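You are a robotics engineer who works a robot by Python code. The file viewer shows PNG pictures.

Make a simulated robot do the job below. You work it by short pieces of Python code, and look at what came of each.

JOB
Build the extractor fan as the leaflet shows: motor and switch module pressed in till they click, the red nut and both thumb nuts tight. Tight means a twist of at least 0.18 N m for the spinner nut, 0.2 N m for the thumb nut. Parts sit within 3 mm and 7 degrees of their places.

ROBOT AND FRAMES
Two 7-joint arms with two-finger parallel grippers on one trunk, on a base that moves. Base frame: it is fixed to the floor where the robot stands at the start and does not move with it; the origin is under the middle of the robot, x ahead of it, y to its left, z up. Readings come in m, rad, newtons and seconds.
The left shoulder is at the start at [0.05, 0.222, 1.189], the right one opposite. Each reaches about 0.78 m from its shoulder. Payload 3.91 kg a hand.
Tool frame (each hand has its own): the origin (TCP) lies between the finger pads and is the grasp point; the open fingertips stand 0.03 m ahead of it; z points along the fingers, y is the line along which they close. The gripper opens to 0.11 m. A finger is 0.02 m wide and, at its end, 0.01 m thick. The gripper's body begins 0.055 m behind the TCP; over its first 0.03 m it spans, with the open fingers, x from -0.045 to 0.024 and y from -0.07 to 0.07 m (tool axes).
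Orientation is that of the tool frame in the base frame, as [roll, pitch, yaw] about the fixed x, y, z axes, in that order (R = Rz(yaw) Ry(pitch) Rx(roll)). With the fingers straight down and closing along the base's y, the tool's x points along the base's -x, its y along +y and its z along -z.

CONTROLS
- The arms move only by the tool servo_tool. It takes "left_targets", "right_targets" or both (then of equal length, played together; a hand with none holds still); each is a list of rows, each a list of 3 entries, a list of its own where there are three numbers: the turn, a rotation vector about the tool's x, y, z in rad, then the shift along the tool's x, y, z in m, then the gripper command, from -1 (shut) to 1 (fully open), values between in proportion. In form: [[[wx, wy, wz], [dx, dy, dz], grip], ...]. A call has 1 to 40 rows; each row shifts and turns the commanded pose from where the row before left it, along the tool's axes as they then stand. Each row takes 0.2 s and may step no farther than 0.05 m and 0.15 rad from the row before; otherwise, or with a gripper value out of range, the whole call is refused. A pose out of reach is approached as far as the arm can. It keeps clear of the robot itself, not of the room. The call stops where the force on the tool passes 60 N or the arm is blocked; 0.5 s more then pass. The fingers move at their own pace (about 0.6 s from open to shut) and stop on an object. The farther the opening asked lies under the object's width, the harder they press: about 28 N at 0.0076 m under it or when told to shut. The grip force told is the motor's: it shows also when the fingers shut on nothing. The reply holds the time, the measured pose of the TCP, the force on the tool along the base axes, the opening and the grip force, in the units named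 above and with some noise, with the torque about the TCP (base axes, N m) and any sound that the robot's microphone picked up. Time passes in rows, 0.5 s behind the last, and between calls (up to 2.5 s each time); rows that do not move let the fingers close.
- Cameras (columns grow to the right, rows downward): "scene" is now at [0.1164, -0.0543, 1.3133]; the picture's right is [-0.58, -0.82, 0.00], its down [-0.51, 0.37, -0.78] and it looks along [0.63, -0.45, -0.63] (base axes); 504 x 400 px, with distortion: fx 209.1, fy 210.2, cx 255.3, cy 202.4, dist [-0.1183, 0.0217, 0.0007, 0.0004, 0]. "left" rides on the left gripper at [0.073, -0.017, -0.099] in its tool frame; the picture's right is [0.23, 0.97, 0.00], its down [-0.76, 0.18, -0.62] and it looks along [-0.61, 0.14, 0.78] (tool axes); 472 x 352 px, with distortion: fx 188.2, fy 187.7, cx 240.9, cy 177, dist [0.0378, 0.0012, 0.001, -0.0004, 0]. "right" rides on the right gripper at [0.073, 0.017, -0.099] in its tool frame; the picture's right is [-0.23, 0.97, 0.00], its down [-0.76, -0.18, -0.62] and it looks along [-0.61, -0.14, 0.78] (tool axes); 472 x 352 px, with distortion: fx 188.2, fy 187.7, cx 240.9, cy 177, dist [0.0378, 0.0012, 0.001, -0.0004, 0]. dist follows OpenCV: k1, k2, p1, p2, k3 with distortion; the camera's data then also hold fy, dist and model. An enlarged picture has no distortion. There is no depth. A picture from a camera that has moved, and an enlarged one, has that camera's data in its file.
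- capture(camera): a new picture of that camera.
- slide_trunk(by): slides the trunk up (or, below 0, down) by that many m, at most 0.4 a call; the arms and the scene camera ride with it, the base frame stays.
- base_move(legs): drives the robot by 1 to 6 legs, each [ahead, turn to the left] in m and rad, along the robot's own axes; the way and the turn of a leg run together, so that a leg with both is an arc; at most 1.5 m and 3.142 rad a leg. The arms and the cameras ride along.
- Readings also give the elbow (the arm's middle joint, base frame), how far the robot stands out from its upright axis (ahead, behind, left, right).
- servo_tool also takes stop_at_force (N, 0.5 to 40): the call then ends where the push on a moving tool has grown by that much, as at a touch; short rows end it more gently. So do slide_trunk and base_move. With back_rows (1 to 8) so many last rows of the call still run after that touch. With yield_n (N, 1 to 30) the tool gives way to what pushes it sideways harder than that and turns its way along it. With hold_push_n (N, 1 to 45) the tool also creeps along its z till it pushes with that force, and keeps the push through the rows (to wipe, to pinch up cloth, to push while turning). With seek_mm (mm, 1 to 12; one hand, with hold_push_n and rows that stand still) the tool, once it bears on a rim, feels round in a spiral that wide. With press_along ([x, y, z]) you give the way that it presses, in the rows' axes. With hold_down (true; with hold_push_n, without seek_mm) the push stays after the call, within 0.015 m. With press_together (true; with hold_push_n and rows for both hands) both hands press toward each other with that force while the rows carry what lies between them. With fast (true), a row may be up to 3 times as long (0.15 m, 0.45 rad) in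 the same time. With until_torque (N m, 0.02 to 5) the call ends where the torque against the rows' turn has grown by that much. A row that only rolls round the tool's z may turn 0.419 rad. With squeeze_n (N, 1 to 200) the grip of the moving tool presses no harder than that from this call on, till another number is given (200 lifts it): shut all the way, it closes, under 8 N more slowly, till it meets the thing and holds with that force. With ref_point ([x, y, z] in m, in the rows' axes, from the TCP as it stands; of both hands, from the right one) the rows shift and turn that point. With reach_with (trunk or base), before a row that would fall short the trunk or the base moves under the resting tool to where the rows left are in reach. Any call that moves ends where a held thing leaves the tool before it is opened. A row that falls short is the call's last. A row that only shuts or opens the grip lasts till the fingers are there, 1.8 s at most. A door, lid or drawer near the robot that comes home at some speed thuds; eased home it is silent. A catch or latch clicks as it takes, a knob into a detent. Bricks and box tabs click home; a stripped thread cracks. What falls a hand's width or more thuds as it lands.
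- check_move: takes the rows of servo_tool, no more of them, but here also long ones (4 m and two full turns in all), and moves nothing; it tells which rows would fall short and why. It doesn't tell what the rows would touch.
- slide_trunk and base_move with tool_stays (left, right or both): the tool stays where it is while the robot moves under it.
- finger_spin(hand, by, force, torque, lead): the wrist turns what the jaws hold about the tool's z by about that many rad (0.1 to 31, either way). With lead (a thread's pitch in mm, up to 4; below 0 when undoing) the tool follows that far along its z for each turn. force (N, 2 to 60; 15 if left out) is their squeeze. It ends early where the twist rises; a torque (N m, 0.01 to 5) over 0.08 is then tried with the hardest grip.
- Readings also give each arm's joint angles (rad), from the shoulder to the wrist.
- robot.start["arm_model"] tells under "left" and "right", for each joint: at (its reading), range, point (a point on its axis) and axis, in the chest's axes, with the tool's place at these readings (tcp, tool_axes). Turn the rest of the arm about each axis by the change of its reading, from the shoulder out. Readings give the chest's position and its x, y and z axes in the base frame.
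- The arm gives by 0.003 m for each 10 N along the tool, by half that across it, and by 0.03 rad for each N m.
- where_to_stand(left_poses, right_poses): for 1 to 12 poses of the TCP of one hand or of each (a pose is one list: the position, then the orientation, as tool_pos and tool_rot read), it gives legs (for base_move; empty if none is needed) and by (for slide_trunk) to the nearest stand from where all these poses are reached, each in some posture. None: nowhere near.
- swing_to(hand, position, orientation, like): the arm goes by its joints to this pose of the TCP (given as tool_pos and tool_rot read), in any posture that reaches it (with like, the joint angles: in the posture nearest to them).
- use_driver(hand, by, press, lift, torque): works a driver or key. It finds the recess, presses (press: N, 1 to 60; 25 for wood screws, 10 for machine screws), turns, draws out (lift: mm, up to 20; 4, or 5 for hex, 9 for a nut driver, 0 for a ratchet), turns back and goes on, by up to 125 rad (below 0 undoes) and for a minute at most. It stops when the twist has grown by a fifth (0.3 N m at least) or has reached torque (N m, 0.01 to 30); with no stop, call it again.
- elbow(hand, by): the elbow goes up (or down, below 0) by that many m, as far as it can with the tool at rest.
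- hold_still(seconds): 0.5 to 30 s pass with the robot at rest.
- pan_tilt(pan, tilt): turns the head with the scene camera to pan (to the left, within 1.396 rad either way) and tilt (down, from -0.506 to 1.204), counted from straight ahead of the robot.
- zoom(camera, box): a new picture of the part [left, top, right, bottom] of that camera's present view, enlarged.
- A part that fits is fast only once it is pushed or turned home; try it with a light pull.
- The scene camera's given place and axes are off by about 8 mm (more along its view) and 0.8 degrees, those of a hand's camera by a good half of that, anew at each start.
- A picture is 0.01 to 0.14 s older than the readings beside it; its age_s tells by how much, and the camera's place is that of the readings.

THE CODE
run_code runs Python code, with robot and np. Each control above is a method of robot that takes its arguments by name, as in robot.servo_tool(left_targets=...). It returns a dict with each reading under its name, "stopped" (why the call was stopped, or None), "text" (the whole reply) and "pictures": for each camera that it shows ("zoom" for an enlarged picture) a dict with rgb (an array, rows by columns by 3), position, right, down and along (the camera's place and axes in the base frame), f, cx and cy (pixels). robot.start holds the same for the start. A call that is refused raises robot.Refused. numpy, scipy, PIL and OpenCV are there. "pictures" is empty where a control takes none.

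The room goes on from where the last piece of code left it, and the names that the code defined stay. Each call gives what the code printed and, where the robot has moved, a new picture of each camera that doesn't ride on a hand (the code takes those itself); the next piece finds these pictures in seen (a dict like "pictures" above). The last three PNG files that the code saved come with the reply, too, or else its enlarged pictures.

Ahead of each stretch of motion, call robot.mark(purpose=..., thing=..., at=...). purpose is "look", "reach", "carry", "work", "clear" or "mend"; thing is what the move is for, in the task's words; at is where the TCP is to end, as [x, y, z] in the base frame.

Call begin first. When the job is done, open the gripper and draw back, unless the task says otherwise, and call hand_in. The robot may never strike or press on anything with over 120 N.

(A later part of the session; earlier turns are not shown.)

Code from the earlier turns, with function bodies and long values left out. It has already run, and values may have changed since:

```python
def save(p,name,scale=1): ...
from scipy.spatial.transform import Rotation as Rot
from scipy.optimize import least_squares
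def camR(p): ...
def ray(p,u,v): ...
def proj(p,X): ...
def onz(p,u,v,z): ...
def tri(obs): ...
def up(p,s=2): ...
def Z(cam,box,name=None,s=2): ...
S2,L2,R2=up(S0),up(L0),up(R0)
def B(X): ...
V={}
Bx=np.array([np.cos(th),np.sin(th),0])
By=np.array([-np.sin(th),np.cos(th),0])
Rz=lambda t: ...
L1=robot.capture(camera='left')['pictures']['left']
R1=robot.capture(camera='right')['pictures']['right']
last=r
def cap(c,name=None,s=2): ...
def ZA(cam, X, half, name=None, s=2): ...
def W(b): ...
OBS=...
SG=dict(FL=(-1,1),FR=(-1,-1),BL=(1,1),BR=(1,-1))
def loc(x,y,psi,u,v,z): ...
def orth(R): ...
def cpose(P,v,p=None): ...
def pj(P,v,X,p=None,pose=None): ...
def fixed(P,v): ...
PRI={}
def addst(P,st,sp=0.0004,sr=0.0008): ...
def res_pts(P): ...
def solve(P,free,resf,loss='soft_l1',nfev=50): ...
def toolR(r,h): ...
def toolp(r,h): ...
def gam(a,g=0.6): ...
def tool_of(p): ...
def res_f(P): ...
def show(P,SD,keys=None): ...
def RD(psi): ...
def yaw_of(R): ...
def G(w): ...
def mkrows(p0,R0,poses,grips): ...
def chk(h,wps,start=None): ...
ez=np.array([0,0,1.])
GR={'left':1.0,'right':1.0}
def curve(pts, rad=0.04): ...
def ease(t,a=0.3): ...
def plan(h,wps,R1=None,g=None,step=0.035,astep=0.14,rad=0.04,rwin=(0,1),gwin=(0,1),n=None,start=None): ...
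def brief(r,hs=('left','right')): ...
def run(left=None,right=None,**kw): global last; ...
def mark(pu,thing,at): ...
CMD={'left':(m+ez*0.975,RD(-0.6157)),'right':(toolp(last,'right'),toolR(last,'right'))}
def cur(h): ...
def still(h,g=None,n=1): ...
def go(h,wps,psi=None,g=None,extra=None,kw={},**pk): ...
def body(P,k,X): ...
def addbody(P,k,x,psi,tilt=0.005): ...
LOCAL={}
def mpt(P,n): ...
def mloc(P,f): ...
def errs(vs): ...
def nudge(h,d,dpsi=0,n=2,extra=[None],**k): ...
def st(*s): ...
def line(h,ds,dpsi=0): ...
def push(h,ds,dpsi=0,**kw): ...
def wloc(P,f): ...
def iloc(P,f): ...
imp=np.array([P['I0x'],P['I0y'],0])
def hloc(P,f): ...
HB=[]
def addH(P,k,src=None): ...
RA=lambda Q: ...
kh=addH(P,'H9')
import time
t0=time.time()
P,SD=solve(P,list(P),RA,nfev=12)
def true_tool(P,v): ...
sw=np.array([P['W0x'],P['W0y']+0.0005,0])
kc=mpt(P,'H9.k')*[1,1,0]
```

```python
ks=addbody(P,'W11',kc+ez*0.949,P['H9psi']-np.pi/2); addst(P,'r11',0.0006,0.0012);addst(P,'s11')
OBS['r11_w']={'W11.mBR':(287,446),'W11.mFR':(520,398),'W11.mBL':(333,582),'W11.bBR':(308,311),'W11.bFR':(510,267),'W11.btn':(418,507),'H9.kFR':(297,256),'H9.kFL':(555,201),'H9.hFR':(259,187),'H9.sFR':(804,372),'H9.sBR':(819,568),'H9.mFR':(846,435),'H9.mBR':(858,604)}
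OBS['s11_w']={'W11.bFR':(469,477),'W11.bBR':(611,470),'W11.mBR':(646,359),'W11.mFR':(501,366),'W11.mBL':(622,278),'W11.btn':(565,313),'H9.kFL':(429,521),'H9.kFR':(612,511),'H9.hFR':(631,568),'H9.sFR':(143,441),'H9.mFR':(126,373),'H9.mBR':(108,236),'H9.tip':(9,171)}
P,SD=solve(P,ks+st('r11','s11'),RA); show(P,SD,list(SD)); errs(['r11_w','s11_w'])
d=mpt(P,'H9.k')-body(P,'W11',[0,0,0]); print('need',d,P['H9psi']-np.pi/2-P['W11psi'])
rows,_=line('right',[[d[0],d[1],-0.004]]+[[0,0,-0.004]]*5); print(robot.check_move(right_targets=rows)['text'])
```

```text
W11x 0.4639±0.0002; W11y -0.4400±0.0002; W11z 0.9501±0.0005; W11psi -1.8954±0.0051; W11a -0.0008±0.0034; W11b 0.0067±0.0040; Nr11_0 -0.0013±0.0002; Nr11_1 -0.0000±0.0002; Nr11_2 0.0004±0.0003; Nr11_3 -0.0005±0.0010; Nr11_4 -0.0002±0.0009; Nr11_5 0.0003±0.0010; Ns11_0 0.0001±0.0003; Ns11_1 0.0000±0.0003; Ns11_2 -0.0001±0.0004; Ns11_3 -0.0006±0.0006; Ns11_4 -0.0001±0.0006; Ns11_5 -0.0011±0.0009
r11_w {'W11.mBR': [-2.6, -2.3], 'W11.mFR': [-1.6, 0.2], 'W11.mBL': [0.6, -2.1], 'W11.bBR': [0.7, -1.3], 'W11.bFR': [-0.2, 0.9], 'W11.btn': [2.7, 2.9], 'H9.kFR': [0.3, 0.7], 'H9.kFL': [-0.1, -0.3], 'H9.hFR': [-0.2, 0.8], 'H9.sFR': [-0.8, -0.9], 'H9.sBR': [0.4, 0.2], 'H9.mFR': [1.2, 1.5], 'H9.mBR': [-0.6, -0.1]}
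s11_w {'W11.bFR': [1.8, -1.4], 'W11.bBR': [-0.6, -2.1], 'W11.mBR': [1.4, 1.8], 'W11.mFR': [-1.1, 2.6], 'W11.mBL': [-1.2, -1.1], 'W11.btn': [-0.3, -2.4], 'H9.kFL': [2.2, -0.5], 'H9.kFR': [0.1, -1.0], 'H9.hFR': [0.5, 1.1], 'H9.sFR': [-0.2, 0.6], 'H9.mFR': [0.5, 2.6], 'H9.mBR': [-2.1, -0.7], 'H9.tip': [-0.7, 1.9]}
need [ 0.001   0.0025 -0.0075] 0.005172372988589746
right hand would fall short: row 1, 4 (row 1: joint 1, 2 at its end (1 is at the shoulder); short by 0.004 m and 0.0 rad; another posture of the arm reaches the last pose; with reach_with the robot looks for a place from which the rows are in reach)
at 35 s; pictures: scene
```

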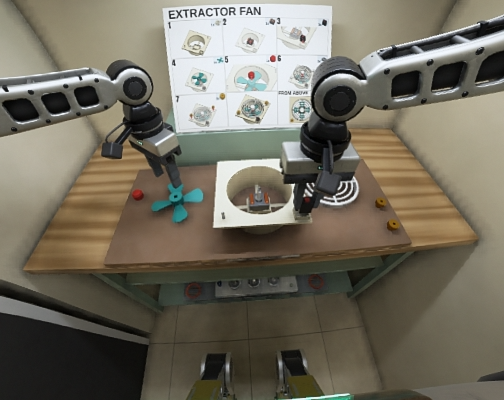

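```python
AM=robot.start['arm_model']
def fk(h,q,r=None):
    r=r or last; M=AM[h]; R=np.eye(3); t=np.zeros(3); pts=[]
    for i in range(7):
        p=np.array(M['point'][i]); a=np.array(M['axis'][i]); Ri=Rot.from_rotvec(a/np.linalg.norm(a)*(q[i]-M['at'][i])).as_matrix()
        pts.append(R@p+t); t=R@(p-Ri@p)+t; R=R@Ri
    C=np.array(r['chest axes']).T; c=np.array(r['chest position'])
    return c+C@(R@np.array(M['tcp'])+t), C@R@np.array(M['tool_axes']).T, c+np.array(pts)@C.T
def ik(h,p,R,q0,extra=None,lim=True):
    rg=np.array(AM[h]['range'])
    def f(q):
        a,b,pts=fk(h,q); return np.concatenate([(a-p)*10,Rot.from_matrix(b.T@R).as_rotvec(),(q-q0)*1e-3,[] if extra is None else extra(q,pts)])
    s=least_squares(f,np.clip(q0,rg[:,0]+1e-3,rg[:,1]-1e-3) if lim else q0,bounds=(rg[:,0],rg[:,1]) if lim else (-np.inf,np.inf)); return s.x,np.linalg.norm(s.fun[:6])
q=np.array(last['right_joint angles']); print(fk('right',q)[0],toolp(last,'right'))
for name,pt in (('now',CMD['right'][0]),('down',CMD['right'][0]+[0.001,0.0025,-0.022])):
  for q0 in (q,np.array([1.9,0.6,-1.9,2.0,1.8,-1.2,1.3]),np.array([1.7,0.6,1.7,2.0,-1.6,-1.4,-1.0]),np.array([1.7,0.6,1.7,2.0,1.6,1.4,2.0])):
    print(name,q0)
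    for ez_ in (1.15,1.2,1.25,1.28,1.31,1.35,1.38):
        s,e=ik('right',pt,CMD['right'][1],q0,lambda q,pts:[(pts[3][2]-ez_)*3],lim=False); print('  ',ez_,s.round(2),round(e,4),B(fk('right',s)[2][3]))
```

```text
[ 0.4646 -0.4402  0.9968] [ 0.4649 -0.4402  0.9949]
now [-1.161  2.56   1.094  2.033  1.782 -1.215  1.302]
   1.15 [-1.74  2.49  1.76  2.03  1.48 -1.7   1.34] 0.0 [ 0.5036 -0.5332  1.15  ]
   1.2 [-1.52  2.48  1.51  2.03  1.59 -1.52  1.34] 0.0 [ 0.5049 -0.5355  1.2   ]
   1.25 [-1.3   2.52  1.26  2.03  1.7  -1.34  1.33] 0.0 [ 0.5028 -0.5278  1.25  ]
   1.28 [-1.18  2.56  1.11  2.03  1.77 -1.22  1.31] 0.0 [ 0.4998 -0.5179  1.28  ]
   1.31 [-1.06  2.62  0.97  2.03  1.86 -1.11  1.28] 0.0 [ 0.4953 -0.5034  1.31  ]
   1.35 [-0.91  2.73  0.79  2.03  2.   -0.94  1.2 ] 0.0 [ 0.4861 -0.4748  1.35  ]
   1.38 [-0.8   2.85  0.65  2.03  2.17 -0.79  1.1 ] 0.0 [ 0.4757 -0.4426  1.38  ]
now [ 1.9  0.6 -1.9  2.   1.8 -1.2  1.3]
   1.15 [ 1.4   0.65 -1.39  2.03  1.48 -1.7   1.34] 0.0 [ 0.5036 -0.5332  1.15  ]
   1.2 [ 1.62  0.66 -1.64  2.03  1.59 -1.52  1.34] 0.0 [ 0.5049 -0.5355  1.2   ]
   1.25 [ 1.84  0.62 -1.88  2.03  1.7  -1.34  1.33] 0.0 [ 0.5028 -0.5278  1.25  ]
   1.28 [ 1.96  0.58 -2.03  2.03  1.77 -1.22  1.31] 0.0 [ 0.4998 -0.5179  1.28  ]
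   1.31 [ 2.08  0.52 -2.17  2.03  1.86 -1.11  1.28] 0.0 [ 0.4953 -0.5034  1.31  ]
   1.35 [ 2.23  0.41 -2.35  2.03  2.   -0.94  1.2 ] 0.0 [ 0.4862 -0.4748  1.35  ]
   1.38 [ 2.35  0.29 -2.49  2.03  2.17 -0.79  1.1 ] 0.0 [ 0.4757 -0.4426  1.38  ]
now [ 1.7  0.6  1.7  2.  -1.6 -1.4 -1. ]
   1.15 [ 1.06 -1.29  1.    2.03 -1.48 -1.7  -0.73] 0.0 [ 0.3544 -0.0869  1.15  ]
   1.2 [ 1.62  0.66  4.65  2.03  1.59 -1.52 -4.94] 0.0 [ 0.5049 -0.5355  1.2   ]
   1.25 [ 1.79  0.49  1.28  4.52 -1.41 -1.36 -5.09] 0.0 [ 0.5028 -0.5278  1.25  ]
   1.28 [ 1.9   0.46  1.15  4.52 -1.32 -1.26 -5.12] 0.0 [ 0.4998 -0.5179  1.28  ]
   1.31 [ 2.    0.41  1.01  4.52 -1.22 -1.15 -5.15] 0.0 [ 0.4953 -0.5034  1.31  ]
   1.35 [-0.91  2.73  0.79  2.03  2.   -0.94 -5.08] 0.0 [ 0.4861 -0.4748  1.35  ]
   1.38 [-0.8   2.85  0.65  2.03  2.17 -0.79 -5.18] 0.0 [ 0.4757 -0.4426  1.38  ]
now [1.7 0.6 1.7 2.  1.6 1.4 2. ]
   1.15 [ 1.06 -1.29  1.    2.03  1.66  1.7   2.41] 0.0 [ 0.3544 -0.0869  1.15  ]
   1.2 [ 1.62  0.66  4.65  2.03  4.73  1.52 -1.8 ] 0.0 [ 0.5049 -0.5355  1.2   ]
   1.25 [ 1.79  0.49  1.28  4.52  1.73  1.36 -1.95] 0.0 [ 0.5029 -0.5278  1.25  ]
   1.28 [ 1.9   0.46  1.15  4.52  1.82  1.26 -1.97] 0.0 [ 0.4999 -0.5179  1.28  ]
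   1.31 [ 2.    0.41  1.01  4.52  1.92  1.15 -2.01] 0.0 [ 0.4953 -0.5034  1.31  ]
   1.35 [ 2.14  0.31  0.82  4.52  2.09  1.   -2.09] 0.0 [ 0.4862 -0.4747  1.35  ]
   1.38 [-0.8   2.85  0.65  2.03  5.31  0.79 -2.04] 0.0 [ 0.4757 -0.4426  1.38  ]
down [-1.161  2.56   1.094  2.033  1.782 -1.215  1.302]
   1.15 [-1.74  2.5   1.67  2.02  1.45 -1.63  1.34] 0.0 [ 0.504  -0.5326  1.15  ]
   1.2 [-1.52  2.5   1.42  2.02  1.56 -1.45  1.35] 0.0 [ 0.5076 -0.5316  1.2   ]
   1.25 [-1.3   2.55  1.18  2.02  1.67 -1.26  1.34] 0.0 [ 0.5076 -0.5203  1.25  ]
   1.28 [-1.18  2.6   1.04  2.02  1.75 -1.14  1.33] 0.0 [ 0.5058 -0.508   1.28  ]
   1.31 [-1.07  2.67  0.9   2.02  1.84 -1.02  1.29] 0.0 [ 0.5022 -0.4908  1.31  ]
   1.35 [-0.92  2.8   0.72  2.02  2.   -0.84  1.21] 0.0 [ 0.4938 -0.457   1.35  ]
   1.38 [-0.81  2.94  0.57  2.02  2.21 -0.68  1.08] 0.0 [ 0.4828 -0.4181  1.38  ]
down [ 1.9  0.6 -1.9  2.   1.8 -1.2  1.3]
   1.15 [ 1.4   0.65 -1.47  2.02  1.45 -1.63  1.34] 0.0 [ 0.504  -0.5326  1.15  ]
   1.2 [ 1.63  0.64 -1.72  2.02  1.56 -1.45  1.35] 0.0 [ 0.5076 -0.5316  1.2   ]
   1.25 [ 1.84  0.59 -1.96  2.02  1.67 -1.26  1.34] 0.0 [ 0.5076 -0.5203  1.25  ]
   1.28 [ 1.96  0.54 -2.1   2.02  1.75 -1.14  1.33] 0.0 [ 0.5058 -0.508   1.28  ]
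   1.31 [ 2.07  0.47 -2.24  2.02  1.84 -1.02  1.29] 0.0 [ 0.5022 -0.4908  1.31  ]
   1.35 [ 2.22  0.34 -2.42  2.02  2.   -0.84  1.21] 0.0 [ 0.4938 -0.457   1.35  ]
   1.38 [ 2.33  0.2  -2.57  2.02  2.21 -0.68  1.08] 0.0 [ 0.4828 -0.4181  1.38  ]
down [ 1.7  0.6  1.7  2.  -1.6 -1.4 -1. ]
   1.15 [ 1.05 -1.3   1.07  2.02 -1.45 -1.63 -0.72] 0.0 [ 0.351  -0.0858  1.15  ]
   1.2 [ 1.75 -1.32  1.86  2.02 -1.56 -1.45 -0.73] 0.0 [ 0.3544 -0.0844  1.2   ]
   1.25 [ 1.78  0.47  1.21  4.53 -1.43 -1.28 -5.08] 0.0 [ 0.5076 -0.5203  1.25  ]
   1.28 [ 1.88  0.42  1.07  4.53 -1.33 -1.17 -5.11] 0.0 [ 0.5058 -0.508   1.28  ]
   1.31 [ 1.99  0.36  0.94  4.53 -1.23 -1.06 -5.14] 0.0 [ 0.5022 -0.4908  1.31  ]
   1.35 [ 2.38 -0.8  -0.26  4.53 -2.1   0.9  -3.57] 0.0 [ 0.3892 -0.1518  1.35  ]
   1.38 [ 2.41 -0.64 -0.1   4.53 -2.33  0.77 -3.44] 0.0 [ 0.4044 -0.1892  1.38  ]
down [1.7 0.6 1.7 2.  1.6 1.4 2. ]
   1.15 [ 1.05 -1.3   1.07  2.02  1.69  1.63  2.42] 0.0 [ 0.351  -0.0858  1.15  ]
   1.2 [ 1.75 -1.32  1.86  2.02  1.58  1.45  2.41] 0.0 [ 0.3544 -0.0844  1.2   ]
   1.25 [ 1.78  0.47  1.21  4.53  1.71  1.28 -1.94] 0.0 [ 0.5076 -0.5203  1.25  ]
   1.28 [ 1.88  0.42  1.07  4.53  1.81  1.17 -1.96] 0.0 [ 0.5058 -0.508   1.28  ]
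   1.31 [ 1.99  0.36  0.94  4.53  1.91  1.06 -2.  ] 0.0 [ 0.5022 -0.4907  1.31  ]
   1.35 [ 2.38 -0.8  -0.26  4.53  1.04 -0.9  -0.43] 0.0 [ 0.3892 -0.1517  1.35  ]
   1.38 [-0.81  2.94  0.57  2.02  5.35  0.68 -2.06] 0.0 [ 0.4828 -0.4181  1.38  ]
at 35 s; pictures: none, as the robot has not moved
```

```python
pt=CMD['right'][0]+[0.001,0.0025,-0.024]
for name,sh in (('trunk-.05',ez*0.05),('trunk-.1',ez*0.1),('base.04',-Bx*0.04),('base.06',-Bx*0.06)):
    s,e=ik('right',pt+sh,CMD['right'][1],q,lambda q,pts:[(q[0]+1.152)-(2.5656-q[1])],lim=False); print(name,s.round(2),e)
qa=q;qb=np.array([1.7,0.65,-1.7,2.03,1.6,-1.45,1.34])
g0=(mpt(P,'e1')+mpt(P,'e2'))/2*[1,1,0]
qb,e=ik('right',g0+ez*1.03,RD(-0.32),qb); print(qb,e)
for t in np.linspace(0,1,7):
    a,b,pts=fk('right',qa+(qb-qa)*t); print(B(a),b[:,2],B(pts[3]))
```

```text
trunk-.05 [-1.14  2.55  1.16  2.03  1.83 -1.28  1.3 ] 1.3205581084603215e-07
trunk-.1 [-1.11  2.53  1.3   2.    1.91 -1.43  1.27] 3.964878527805229e-07
base.04 [-1.16  2.58  1.03  2.18  1.69 -1.13  1.46] 4.7391939864949887e-07
base.06 [-1.16  2.57  1.03  2.25  1.67 -1.13  1.53] 6.594509762162621e-07
[ 1.7041  0.6948 -1.6789  1.4008  1.6754 -1.5661  0.6707] 1.497558305125211e-06
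[ 0.5844 -0.2609  0.9968] [-0.001  -0.0029 -1.    ] [ 0.4982 -0.5181  1.284 ]
[ 0.6423 -0.4639  1.0641] [ 0.07   -0.2207 -0.9728] [ 0.3929 -0.5926  1.3312]
[ 0.6057 -0.6037  1.0747] [ 0.0984 -0.1625 -0.9818] [ 0.2979 -0.6438  1.2931]
[ 0.5858 -0.6269  1.0113] [ 0.171   0.0694 -0.9828] [ 0.2714 -0.6645  1.2052]
[ 0.6265 -0.5493  0.958 ] [ 0.1803  0.2951 -0.9383] [ 0.3267 -0.6522  1.1348]
[ 0.6846 -0.441   0.9667] [ 0.073   0.3127 -0.947 ] [ 0.4238 -0.6099  1.1368]
[ 0.7316 -0.3768  1.03  ] [ 0. -0. -1.] [ 0.4968 -0.5446  1.2194]
at 35 s; pictures: none, as the robot has not moved
```

```python
last=robot.slide_trunk(by=-0.11,tool_stays='both',stop_at_force=5); brief(last)
for h in CMD: print(h,cur(h)[0]-CMD[h][0])
rows,_=line('right',[[d[0],d[1],-0.004]]+[[0,0,-0.004]]*5); print(robot.check_move(right_targets=rows)['text'])
V['r12_w']=ZA('right',kc+ez*0.955,65,'a.png'); V['s12_w']=ZA('scene',kc+ez*0.955,48,'b.png')
```

```text
t 41.8 stopped: None
  left p [ 0.6637 -0.1967  0.9751] yaw -0.9996 z [-0.0027 -0.0006 -1.    ] F [-0.6, -0.3, 0.1] M [-0.01, 0.01, 0.0] open 0.0559 gf 0.0 
    q [1.812, 0.695, -1.634, 1.59, 1.761, -1.66, 0.25] elbowB [0.5024 0.2496 1.1372]
  right p [ 0.4648 -0.4402  0.995 ] yaw -0.3216 z [ 0.0004 -0.0018 -1.    ] F [0.8, 0.1, -1.0] M [0.02, -0.01, 0.01] open 0.0238 gf 28.0 
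    q [-0.972, 2.532, 1.241, 1.965, 2.032, -1.429, 1.211] elbowB [ 0.4722 -0.5212  1.2161]
  chest [0.1516, -0.2068, 1.0804]
left [-0.0003  0.0008  0.0002]
right [-0.0005 -0.001   0.0002]
every row is in reach
at 42 s; pictures: scene, a.png, b.png
```

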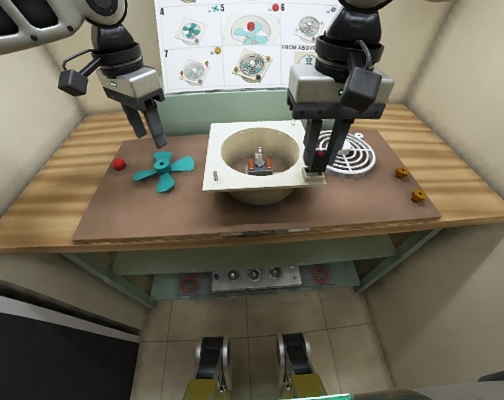

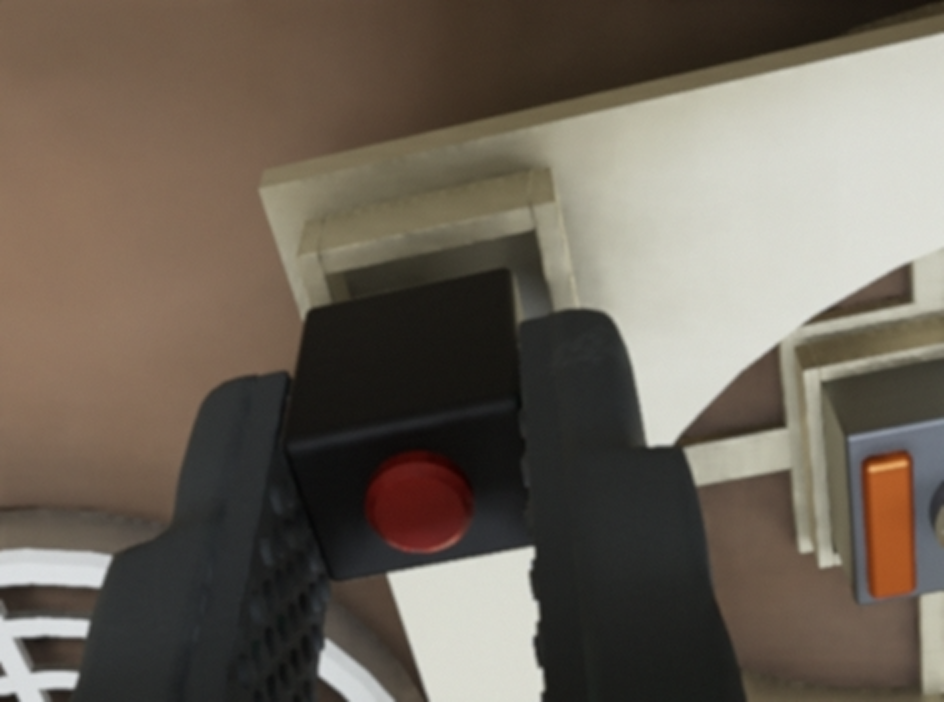

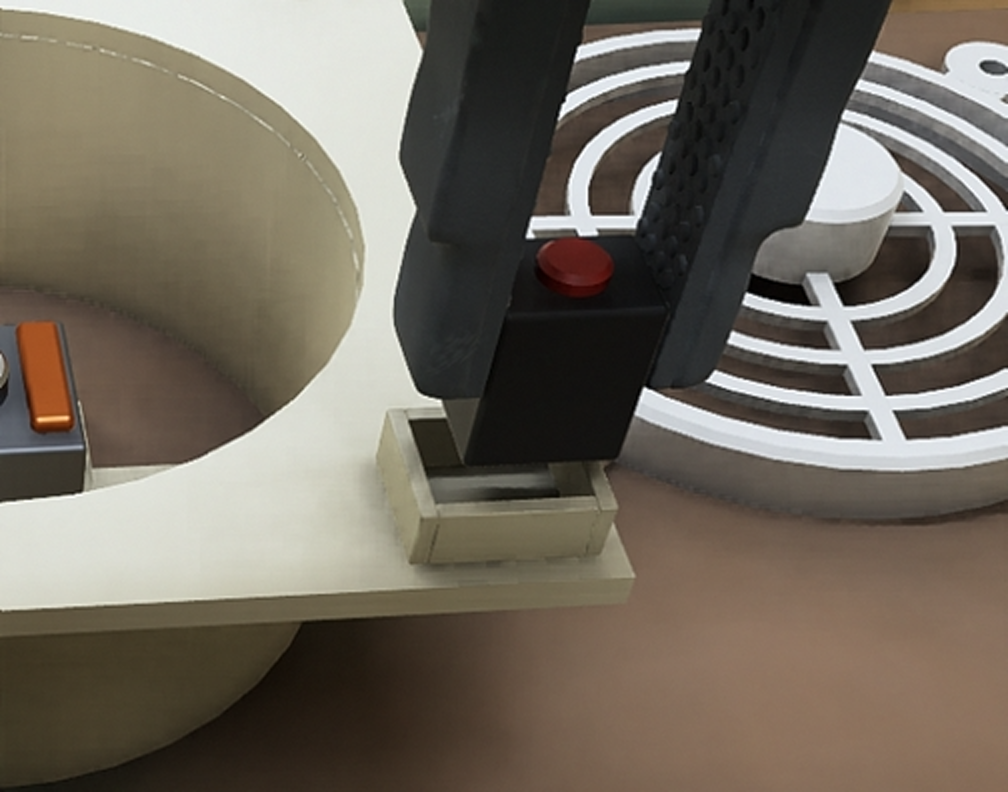

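```python
addst(P,'s12')
OBS['s12_w']={'W11.bFR':(463,465),'W11.bBR':(620,459),'W11.mBR':(670,306),'W11.mFR':(506,312),'W11.btn':(576,263),'H9.kFL':(420,516),'H9.kFR':(618,508),'H9.kBL':(388,410),'H9.hFR':(635,576),'H9.mFR':(86,447),'H9.mBR':(63,323),'e2':(994,66)}
P,SD=solve(P,ks+st('r11','s11','s12')+['wh','wbtn','kz','ku','kv','kau','kav'],RA); show(P,SD); errs(['s12_w'])
d=mpt(P,'H9.k')-body(P,'W11',[0,0,0]); print('need',d,P['H9psi']-np.pi/2-P['W11psi'])
nudge('right',[d[0],d[1],-0.005],0.004)
V['r13_w']=ZA('right',kc+ez*0.95,65,'a.png'); V['s13_w']=ZA('scene',kc+ez*0.955,48,'b.png')
```

```text
W11x 0.4638±0.0002; W11y -0.4399±0.0002; W11z 0.9501±0.0003; W11psi -1.8994±0.0047; W11a -0.0003±0.0032; W11b 0.0097±0.0041; wh 0.0291±0.0001; wbtn 0.0313±0.0002; kz 0.9426±0.0001; ku -0.0821±0.0001; kv -0.0799±0.0000; kau 0.0127±0.0001; kav 0.0157±0.0000
s12_w {'W11.bFR': [3.4, -0.9], 'W11.bBR': [-2.4, -1.7], 'W11.mBR': [-0.9, 1.6], 'W11.mFR': [0.9, 2.4], 'W11.btn': [-0.5, -2.4], 'H9.kFL': [2.2, 0.9], 'H9.kFR': [-0.3, -0.9], 'H9.kBL': [-0.5, -0.3], 'H9.hFR': [1.4, 0.6], 'H9.mFR': [-1.2, 1.0], 'H9.mBR': [-1.2, -0.3], 'e2': [0.3, 0.3]}
need [ 0.0012  0.0024 -0.0076] 0.009220535592810997
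rows 3
t 42.5 stopped: None
  right p [ 0.4663 -0.4361  0.9922] yaw -0.3196 z [-0.0011 -0.0034 -1.    ] F [-0.3, 0.7, -0.6] M [0.0, -0.04, 0.02] open 0.0238 gf 28.4 
    q [-0.979, 2.545, 1.236, 1.965, 2.025, -1.417, 1.22] elbowB [ 0.4742 -0.5195  1.2178]
  >> right joints allow a turn about the tool's z of: [1.745, -4.189]
  chest [0.1516, -0.2067, 1.0804]
at 43 s; pictures: scene, a.png, b.png
```

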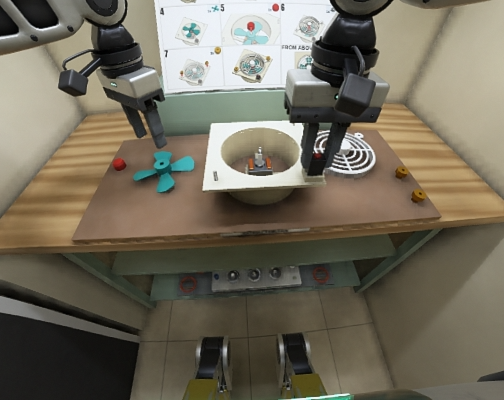

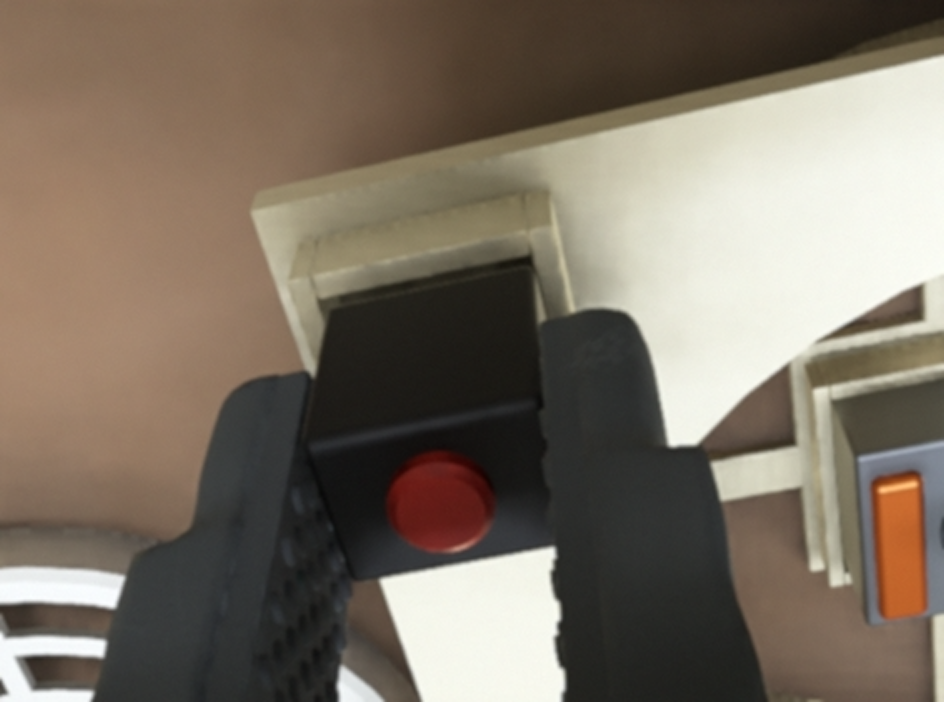

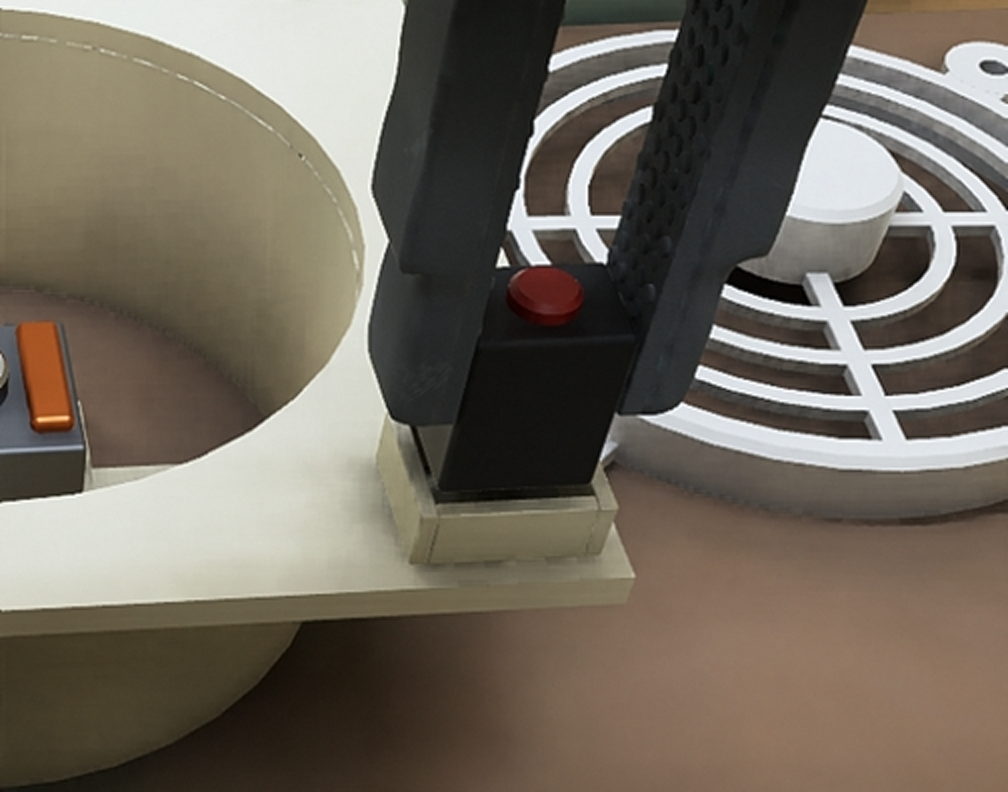

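```python
ks=addbody(P,'W13',kc+ez*0.945,P['H9psi']-np.pi/2); addst(P,'r13',0.0006,0.0012);addst(P,'s13')
OBS['r13_w']={'W13.mBR':(307,445),'W13.mFR':(542,398),'W13.mBL':(355,582),'W13.bBR':(330,311),'W13.bFR':(532,267),'W13.btn':(441,508),'H9.kFR':(289,281),'H9.kFL':(553,224),'H9.hFR':(251,210),'H9.sFR':(814,389),'H9.sBR':(830,587),'H9.mFR':(857,455),'H9.mBR':(869,626)}
OBS['s13_w']={'W13.bFR':(437,491),'W13.bBR':(592,484),'W13.mBR':(638,334),'W13.mFR':(477,340),'W13.btn':(546,291),'H9.kFL':(420,516),'H9.kFR':(618,508),'H9.hFR':(635,576),'H9.mFR':(86,447),'H9.mBR':(63,323),'e2':(994,66)}
P,SD=solve(P,ks+st('r13','s13'),RA); show(P,SD)
d=mpt(P,'H9.k')-body(P,'W13',[0,0,0]); print('need',d,P['H9psi']-np.pi/2-P['W13psi'])
assert np.linalg.norm(d[:2])<0.001
mark('work','switch module',kc+ez*0.978)
r=push('right',[[d[0],d[1],-0.001]]+[[0,0,-0.002]]*8,0.003,stop_at_force=8)
V['r14_w']=ZA('right',kc+ez*0.945,65,'a.png'); V['s14_w']=ZA('scene',kc+ez*0.955,48,'b.png')
```

```text
W13x 0.4648±0.0002; W13y -0.4369±0.0002; W13z 0.9451±0.0003; W13psi -1.8951±0.0051; W13a -0.0027±0.0034; W13b 0.0071±0.0040
need [ 0.0001 -0.0006 -0.0026] 0.004888646670308416
t 44.6 stopped: stopped in row 8 (right hand): the force on the tool changed by as much as was asked; the commanded pose now lies on the row's line, as far along as the tool got
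  right p [ 0.4659 -0.438   0.983 ] yaw -0.3106 z [-0.0008 -0.0025 -1.    ] F [0.2, -1.2, 0.1] M [-0.01, -0.03, 0.0] open 0.0238 gf 27.9 
    q [-0.988, 2.545, 1.22, 1.974, 2.009, -1.398, 1.213] elbowB [ 0.4775 -0.5215  1.22  ]
  >> right joints allow a turn about the tool's z of: [1.745, -4.189]
  >> stopped in row 8 (right hand): the force on the tool changed by as much as was asked; the commanded pose now lies on the row's line, as far along as the tool got
  chest [0.1516, -0.2068, 1.0803]
at 45 s; pictures: scene, a.png, b.png
```

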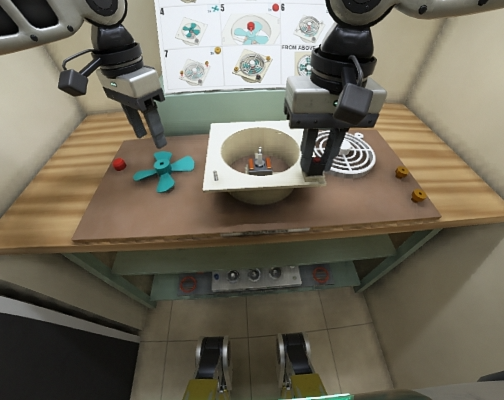

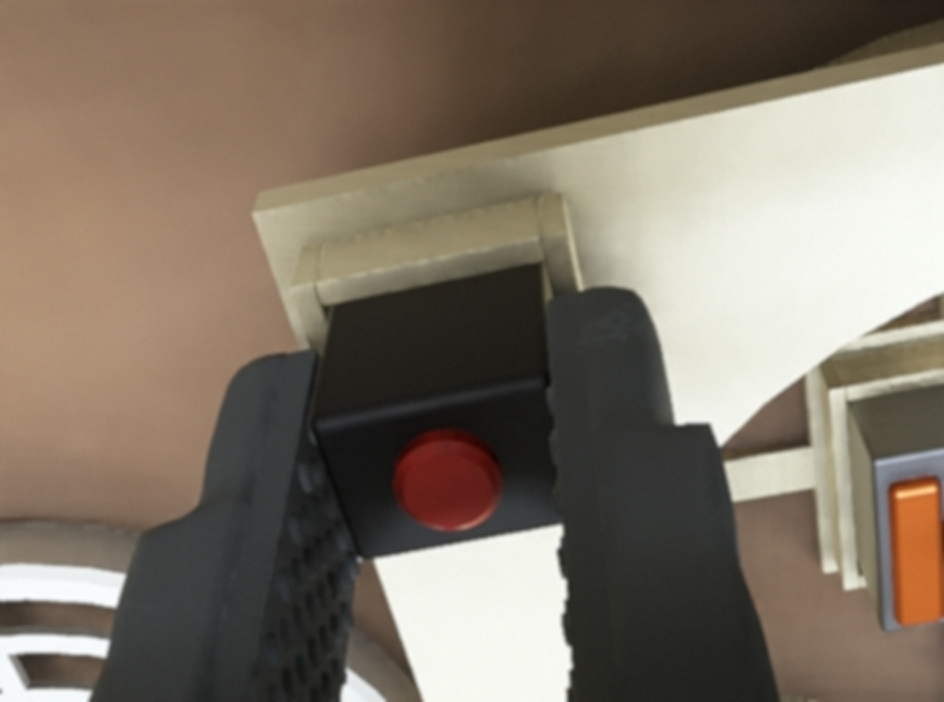

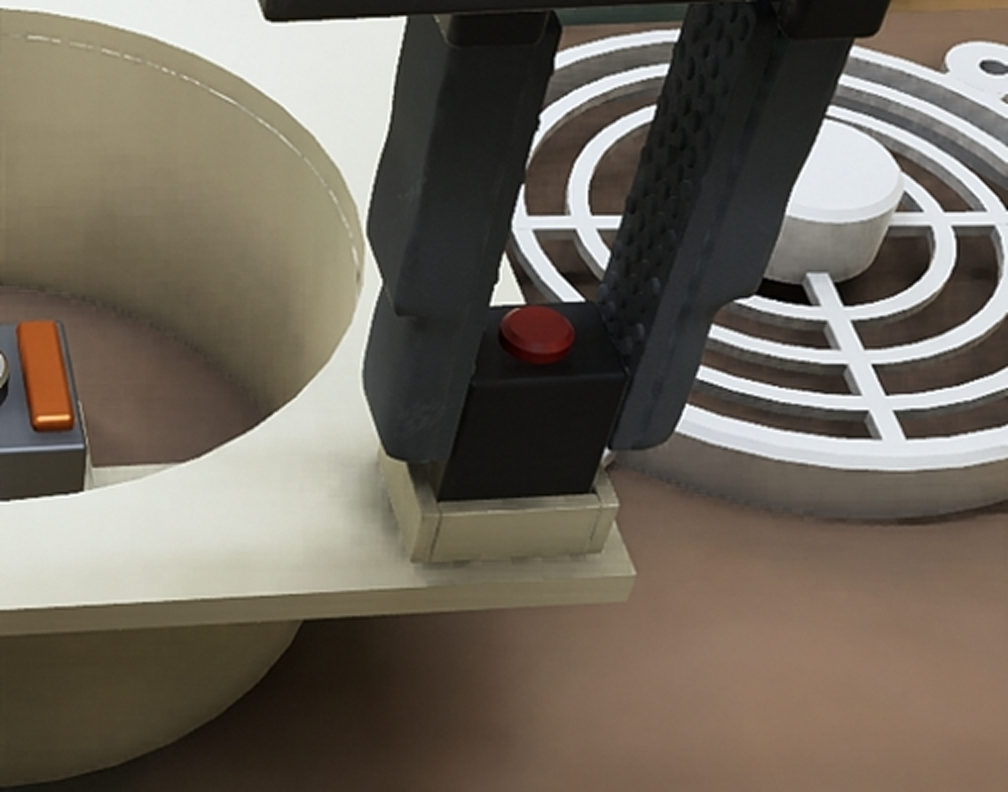

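```python
r=push('right',[[0,0,-0.002]]*2+[[0,0,-0.001]]*6,stop_at_force=12.5)
V['r15_w']=ZA('right',kc+ez*0.945,65,'a.png'); V['s15_w']=ZA('scene',kc+ez*0.955,48,'b.png')
```

```text
t 47.0 stopped: stopped in row 8 (right hand): the force on the tool changed by as much as was asked; the commanded pose now lies on the row's line, as far along as the tool got
  right p [ 0.4652 -0.4375  0.978 ] yaw -0.3126 z [-0.0008 -0.0025 -1.    ] F [0.1, 0.1, 0.5] M [-0.01, 0.03, -0.04] open 0.0238 gf 27.7 
    q [-0.991, 2.546, 1.21, 1.979, 2.004, -1.384, 1.215] elbowB [ 0.4754 -0.5184  1.2172]
  >> right joints allow a turn about the tool's z of: [1.745, -4.189]
  >> heard: snap
  >> stopped in row 8 (right hand): the force on the tool changed by as much as was asked; the commanded pose now lies on the row's line, as far along as the tool got
  chest [0.1516, -0.2068, 1.0803]
at 47 s; pictures: scene, a.png, b.png
```

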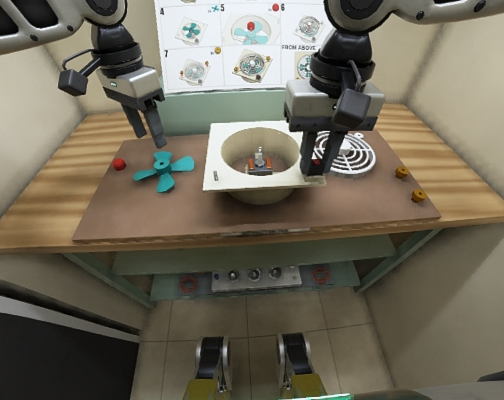

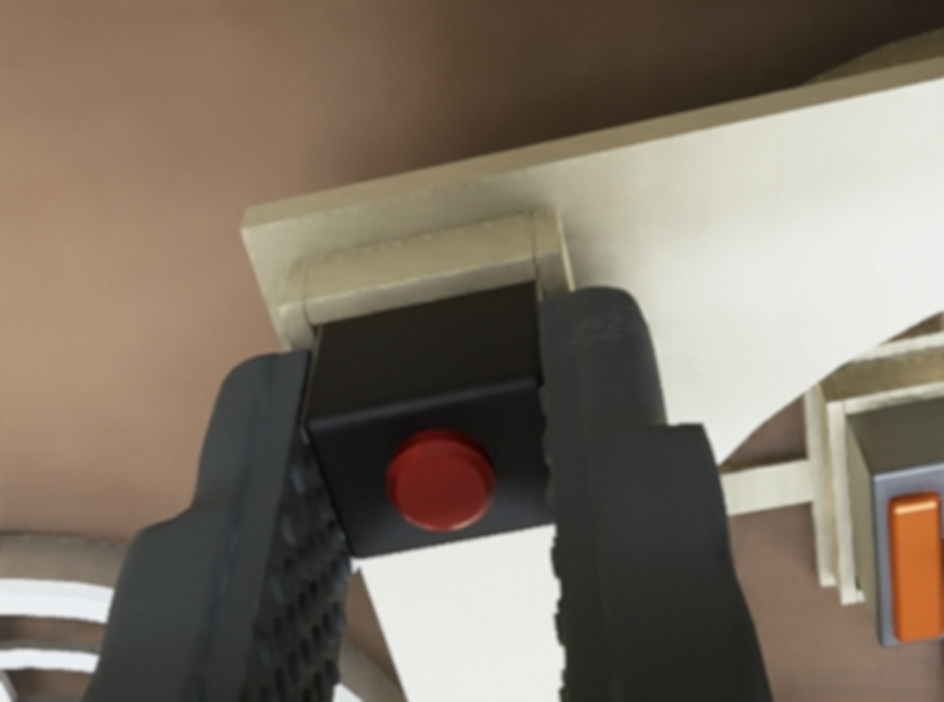

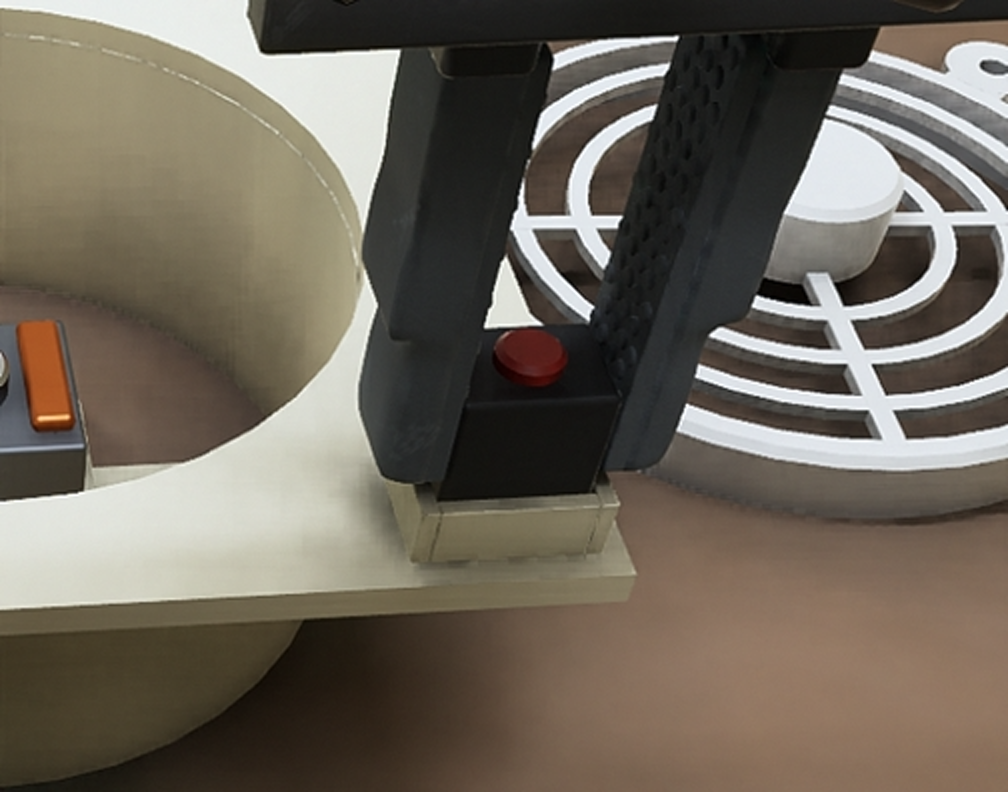

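```python
r=push('right',[[0,0,0.0015]]+[[0,0,0]]*3)
V['s16_w']=ZA('scene',kc+ez*0.955,48,'b.png')
assert r['right_mean force'][2]<-1.0
wait=W([0.66,-0.47,1.05])
mark('clear','switch module',wait)
r0,end=line('right',[[0,0,-0.0015]]); CMD['right']=end; GR['right']=G(0.045)
top=kc+ez*1.05-By*0.06
rows=r0+still('right')+plan('right',[kc+ez*1.04,top],None,G(0.062),start=CMD['right'],rad=0.03)
run(right=rows); CMD['right']=(top,CMD['right'][1])
qb,e=ik('right',wait,RD(0.41),np.array([1.9,0.9,-1.7,1.7,1.8,-1.7,0.3]),lambda q,pts:[(pts[3][2]-1.2)*3]); print(qb,e)
qa=np.array(last['right_joint angles'])
for t in np.linspace(0,1,9):
    a,b,pts=fk('right',qa+(qb-qa)*t); print(B(a),b[:,2],B(pts[3]))
```

```text
t 47.8 stopped: None
  right p [ 0.4653 -0.4375  0.9781] yaw -0.3106 z [-0.0005 -0.0015 -1.    ] F [-0.8, -0.6, -2.5] M [0.0, 0.0, -0.01] open 0.0238 gf 27.7 
    q [-0.991, 2.546, 1.208, 1.979, 2.004, -1.384, 1.215] elbowB [ 0.4772 -0.5214  1.2164]
  >> left_mean force: [-0.05, -0.14, 0.41]
  >> right_mean force: [-0.01, 0.45, -2.7]
  >> right joints allow a turn about the tool's z of: [1.745, -4.189]
  chest [0.1517, -0.2069, 1.0804]
t 49.8 stopped: None
  right p [ 0.4454 -0.4936  1.0518] yaw -0.3106 z [ 0.0056  0.0009 -1.    ] F [0.5, 0.8, -0.4] M [-0.02, 0.01, 0.01] open 0.0618 gf 0.1 
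    q [-0.852, 2.368, 1.26, 1.934, 2.108, -1.593, 1.049] elbowB [ 0.4312 -0.5651  1.2245]
  >> right joints allow a turn about the tool's z of: [2.094, -4.014]
  chest [0.1515, -0.2068, 1.08]
[ 2.3031  0.9372 -2.0787  1.5647  1.9797 -1.6828 -0.2179] 9.719360113335337e-07
[ 0.5838 -0.3182  1.0524] [ 0.0057  0.0009 -1.    ] [ 0.4312 -0.5637  1.2244]
[ 0.5937 -0.4335  1.0844] [ 0.0739 -0.0678 -0.995 ] [ 0.3501 -0.6023  1.2398]
[ 0.5732 -0.5269  1.0893] [ 0.1474 -0.0094 -0.989 ] [ 0.2829 -0.6335  1.2127]
[ 0.556  -0.576   1.0599] [ 0.23    0.1316 -0.9642] [ 0.2499 -0.6549  1.1592]
[ 0.5641 -0.5753  1.0182] [ 0.2767  0.2953 -0.9144] [ 0.2588 -0.6648  1.1044]
[ 0.5927 -0.5374  0.9911] [ 0.2462  0.4135 -0.8765] [ 0.301  -0.6627  1.0732]
[ 0.6239 -0.4887  0.9885] [ 0.1529  0.4195 -0.8947] [ 0.3556 -0.6497  1.0808]
[ 0.647  -0.459   1.0074] [ 0.0571  0.2746 -0.9599] [ 0.3972 -0.6276  1.1276]
[ 0.66 -0.47  1.05] [-0. -0. -1.] [ 0.4047 -0.5985  1.2   ]
at 50 s; pictures: scene, b.png
```

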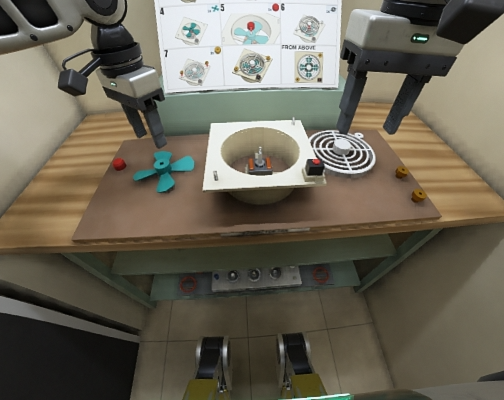

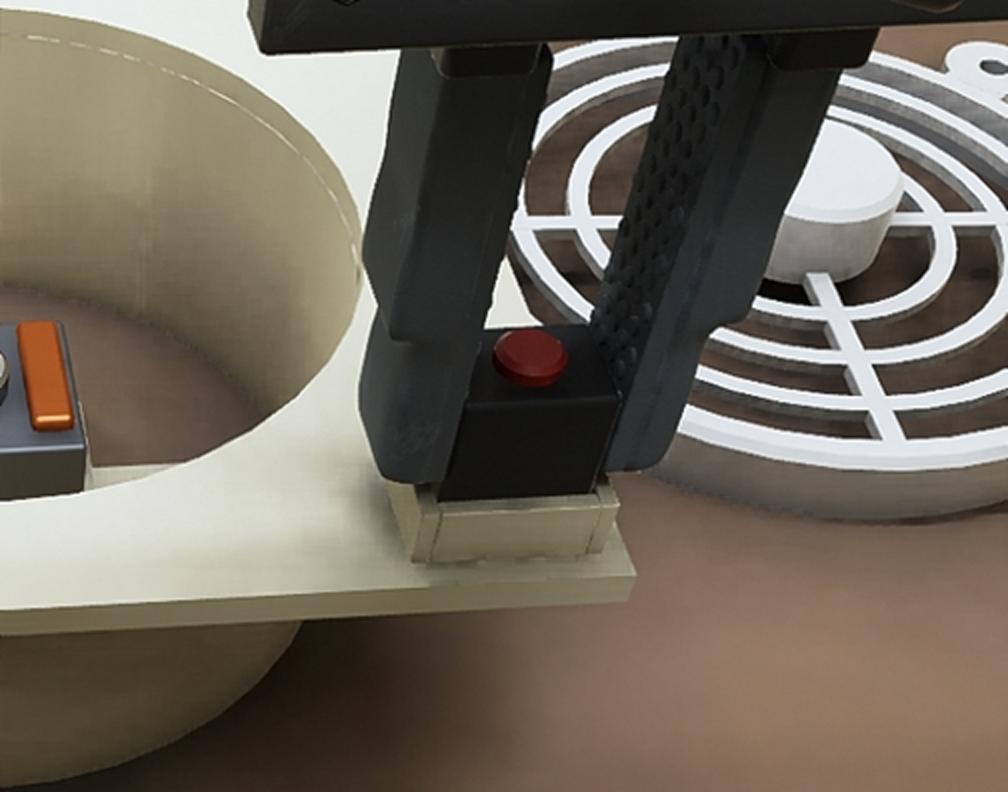

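```python
def corr(p,cam=None):
    q=dict(p); q['cam']=cam or p['cam']; q.pop('_R',None); o,R=cpose(P,'xx_',q); q['position']=o; q['right'],q['down'],q['along']=R.T; return q
Sc,Lc,Rc=corr(S2,'scene'),corr(L2,'left'),corr(R2,'right')
print(B(tri([(Sc,125,558),(Lc,616,366),(Rc,938,320)])[0]),B(tri([(Sc,828,400),(Rc,62,248)])[0]))
R1c=corr(up(R1),'right');L1c=corr(up(L1),'left')
for n,p,u,v in [('rw',Sc,690,590),('rw',Sc,750,680),('lw',Sc,318,705),('lw',Sc,312,770),('rw',Rc,303,150),('rw',Rc,283,10),('rw',R1c,430,187),('rw',R1c,310,85),('rw',L1c,265,62),('rw',L1c,357,211),('door',Rc,762,5),('door',Lc,682,3)]:
    print(n,B(onz(p,u,v,0)))
print(B(np.r_[last['robot x, y, heading'][:2],0]),last['stands out'])
qb,e=ik('right',wait,RD(0.41),np.array([1.9,0.9,-1.7,1.7,1.8,-1.7,0.3]),lambda q,pts:[(pts[3][2]-1.16)*3]); print(qb,e)
for t in np.linspace(0,1,9):
    a,b,pts=fk('right',qa+(qb-qa)*t); print(B(a),b[:,2],B(pts[3]))
```

```text
[0.5168 0.3988 0.8471] [ 0.5286 -0.7405  0.8619]
rw [ 0.6112 -0.7712  0.    ]
rw [ 0.3074 -0.7857  0.    ]
lw [0.5836 0.4094 0.    ]
lw [0.4302 0.4216 0.    ]
rw [ 0.5856 -0.7823  0.    ]
rw [ 0.2758 -0.7687  0.    ]
rw [ 0.0628 -0.7535  0.    ]
rw [-0.3402 -0.7718  0.    ]
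rw [ 0.0562 -0.7698  0.    ]
rw [ 0.4581 -0.7599  0.    ]
door [0.1358 0.4155 0.    ]
door [ 0.0009  0.4109 -0.    ]
[ 0.2141 -0.1429  0.    ] [0.531, 0.293, 0.461, 0.483]
[ 2.044   0.9867 -1.7035  1.5647  1.8325 -1.8346 -0.1641] 6.065222682635758e-07
[ 0.5838 -0.3182  1.0524] [ 0.0057  0.0009 -1.    ] [ 0.4312 -0.5637  1.2244]
[ 0.595  -0.4295  1.0861] [ 0.0731 -0.0855 -0.9937] [ 0.3555 -0.6009  1.2388]
[ 0.5759 -0.5231  1.0963] [ 0.1305 -0.0586 -0.9897] [ 0.2912 -0.6312  1.2155]
[ 0.5555 -0.5799  1.0739] [ 0.1937  0.0501 -0.9798] [ 0.2556 -0.6527  1.1671]
[ 0.5563 -0.5928  1.035 ] [ 0.2379  0.192  -0.9521] [ 0.2567 -0.6639  1.1135]
[ 0.5799 -0.5686  1.0042] [ 0.227   0.3084 -0.9237] [ 0.2907 -0.6641  1.0758]
[ 0.6128 -0.5252  0.9962] [ 0.1574  0.3382 -0.9278] [ 0.3425 -0.6537  1.0696]
[ 0.6413 -0.4857  1.0121] [ 0.0675  0.236  -0.9694] [ 0.3918 -0.6339  1.0999]
[ 0.66 -0.47  1.05] [-0. -0. -1.] [ 0.4186 -0.6065  1.16  ]
at 50 s; pictures: none, as the robot has not moved
```

```python
try:
    last=robot.swing_to(hand='right',position=wait.tolist(),orientation=Rot.from_matrix(RD(0.41)).as_euler('xyz').tolist(),like=qb.tolist()); brief(last); CMD['right']=(wait,RD(0.41))
except robot.Refused as e: print('refused',e)
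V['s17_h']=Z('scene',[195,108,335,219],'a.png'); cap('right','r.png')
```

```text
t 55.6 stopped: None
  left p [ 0.6637 -0.1967  0.975 ] yaw -0.9996 z [-0.0027 -0.0006 -1.    ] F [-0.3, -0.4, 0.5] M [0.01, -0.01, -0.03] open 0.0559 gf 0.0 
    q [1.808, 0.695, -1.627, 1.59, 1.758, -1.663, 0.25] elbowB [0.5034 0.2488 1.1374]
  right p [ 0.4669 -0.6627  1.0493] yaw 0.4156 z [-0.0002  0.0005 -1.    ] F [-0.2, 1.2, 1.5] M [0.0, 0.01, 0.0] open 0.0618 gf 0.0 
    q [1.969, 0.99, -1.599, 1.562, 1.792, -1.876, -0.161] elbowB [ 0.4238 -0.6057  1.1491]
  chest [0.1515, -0.2067, 1.0804]
at 56 s; pictures: scene, a.png, r.png
```

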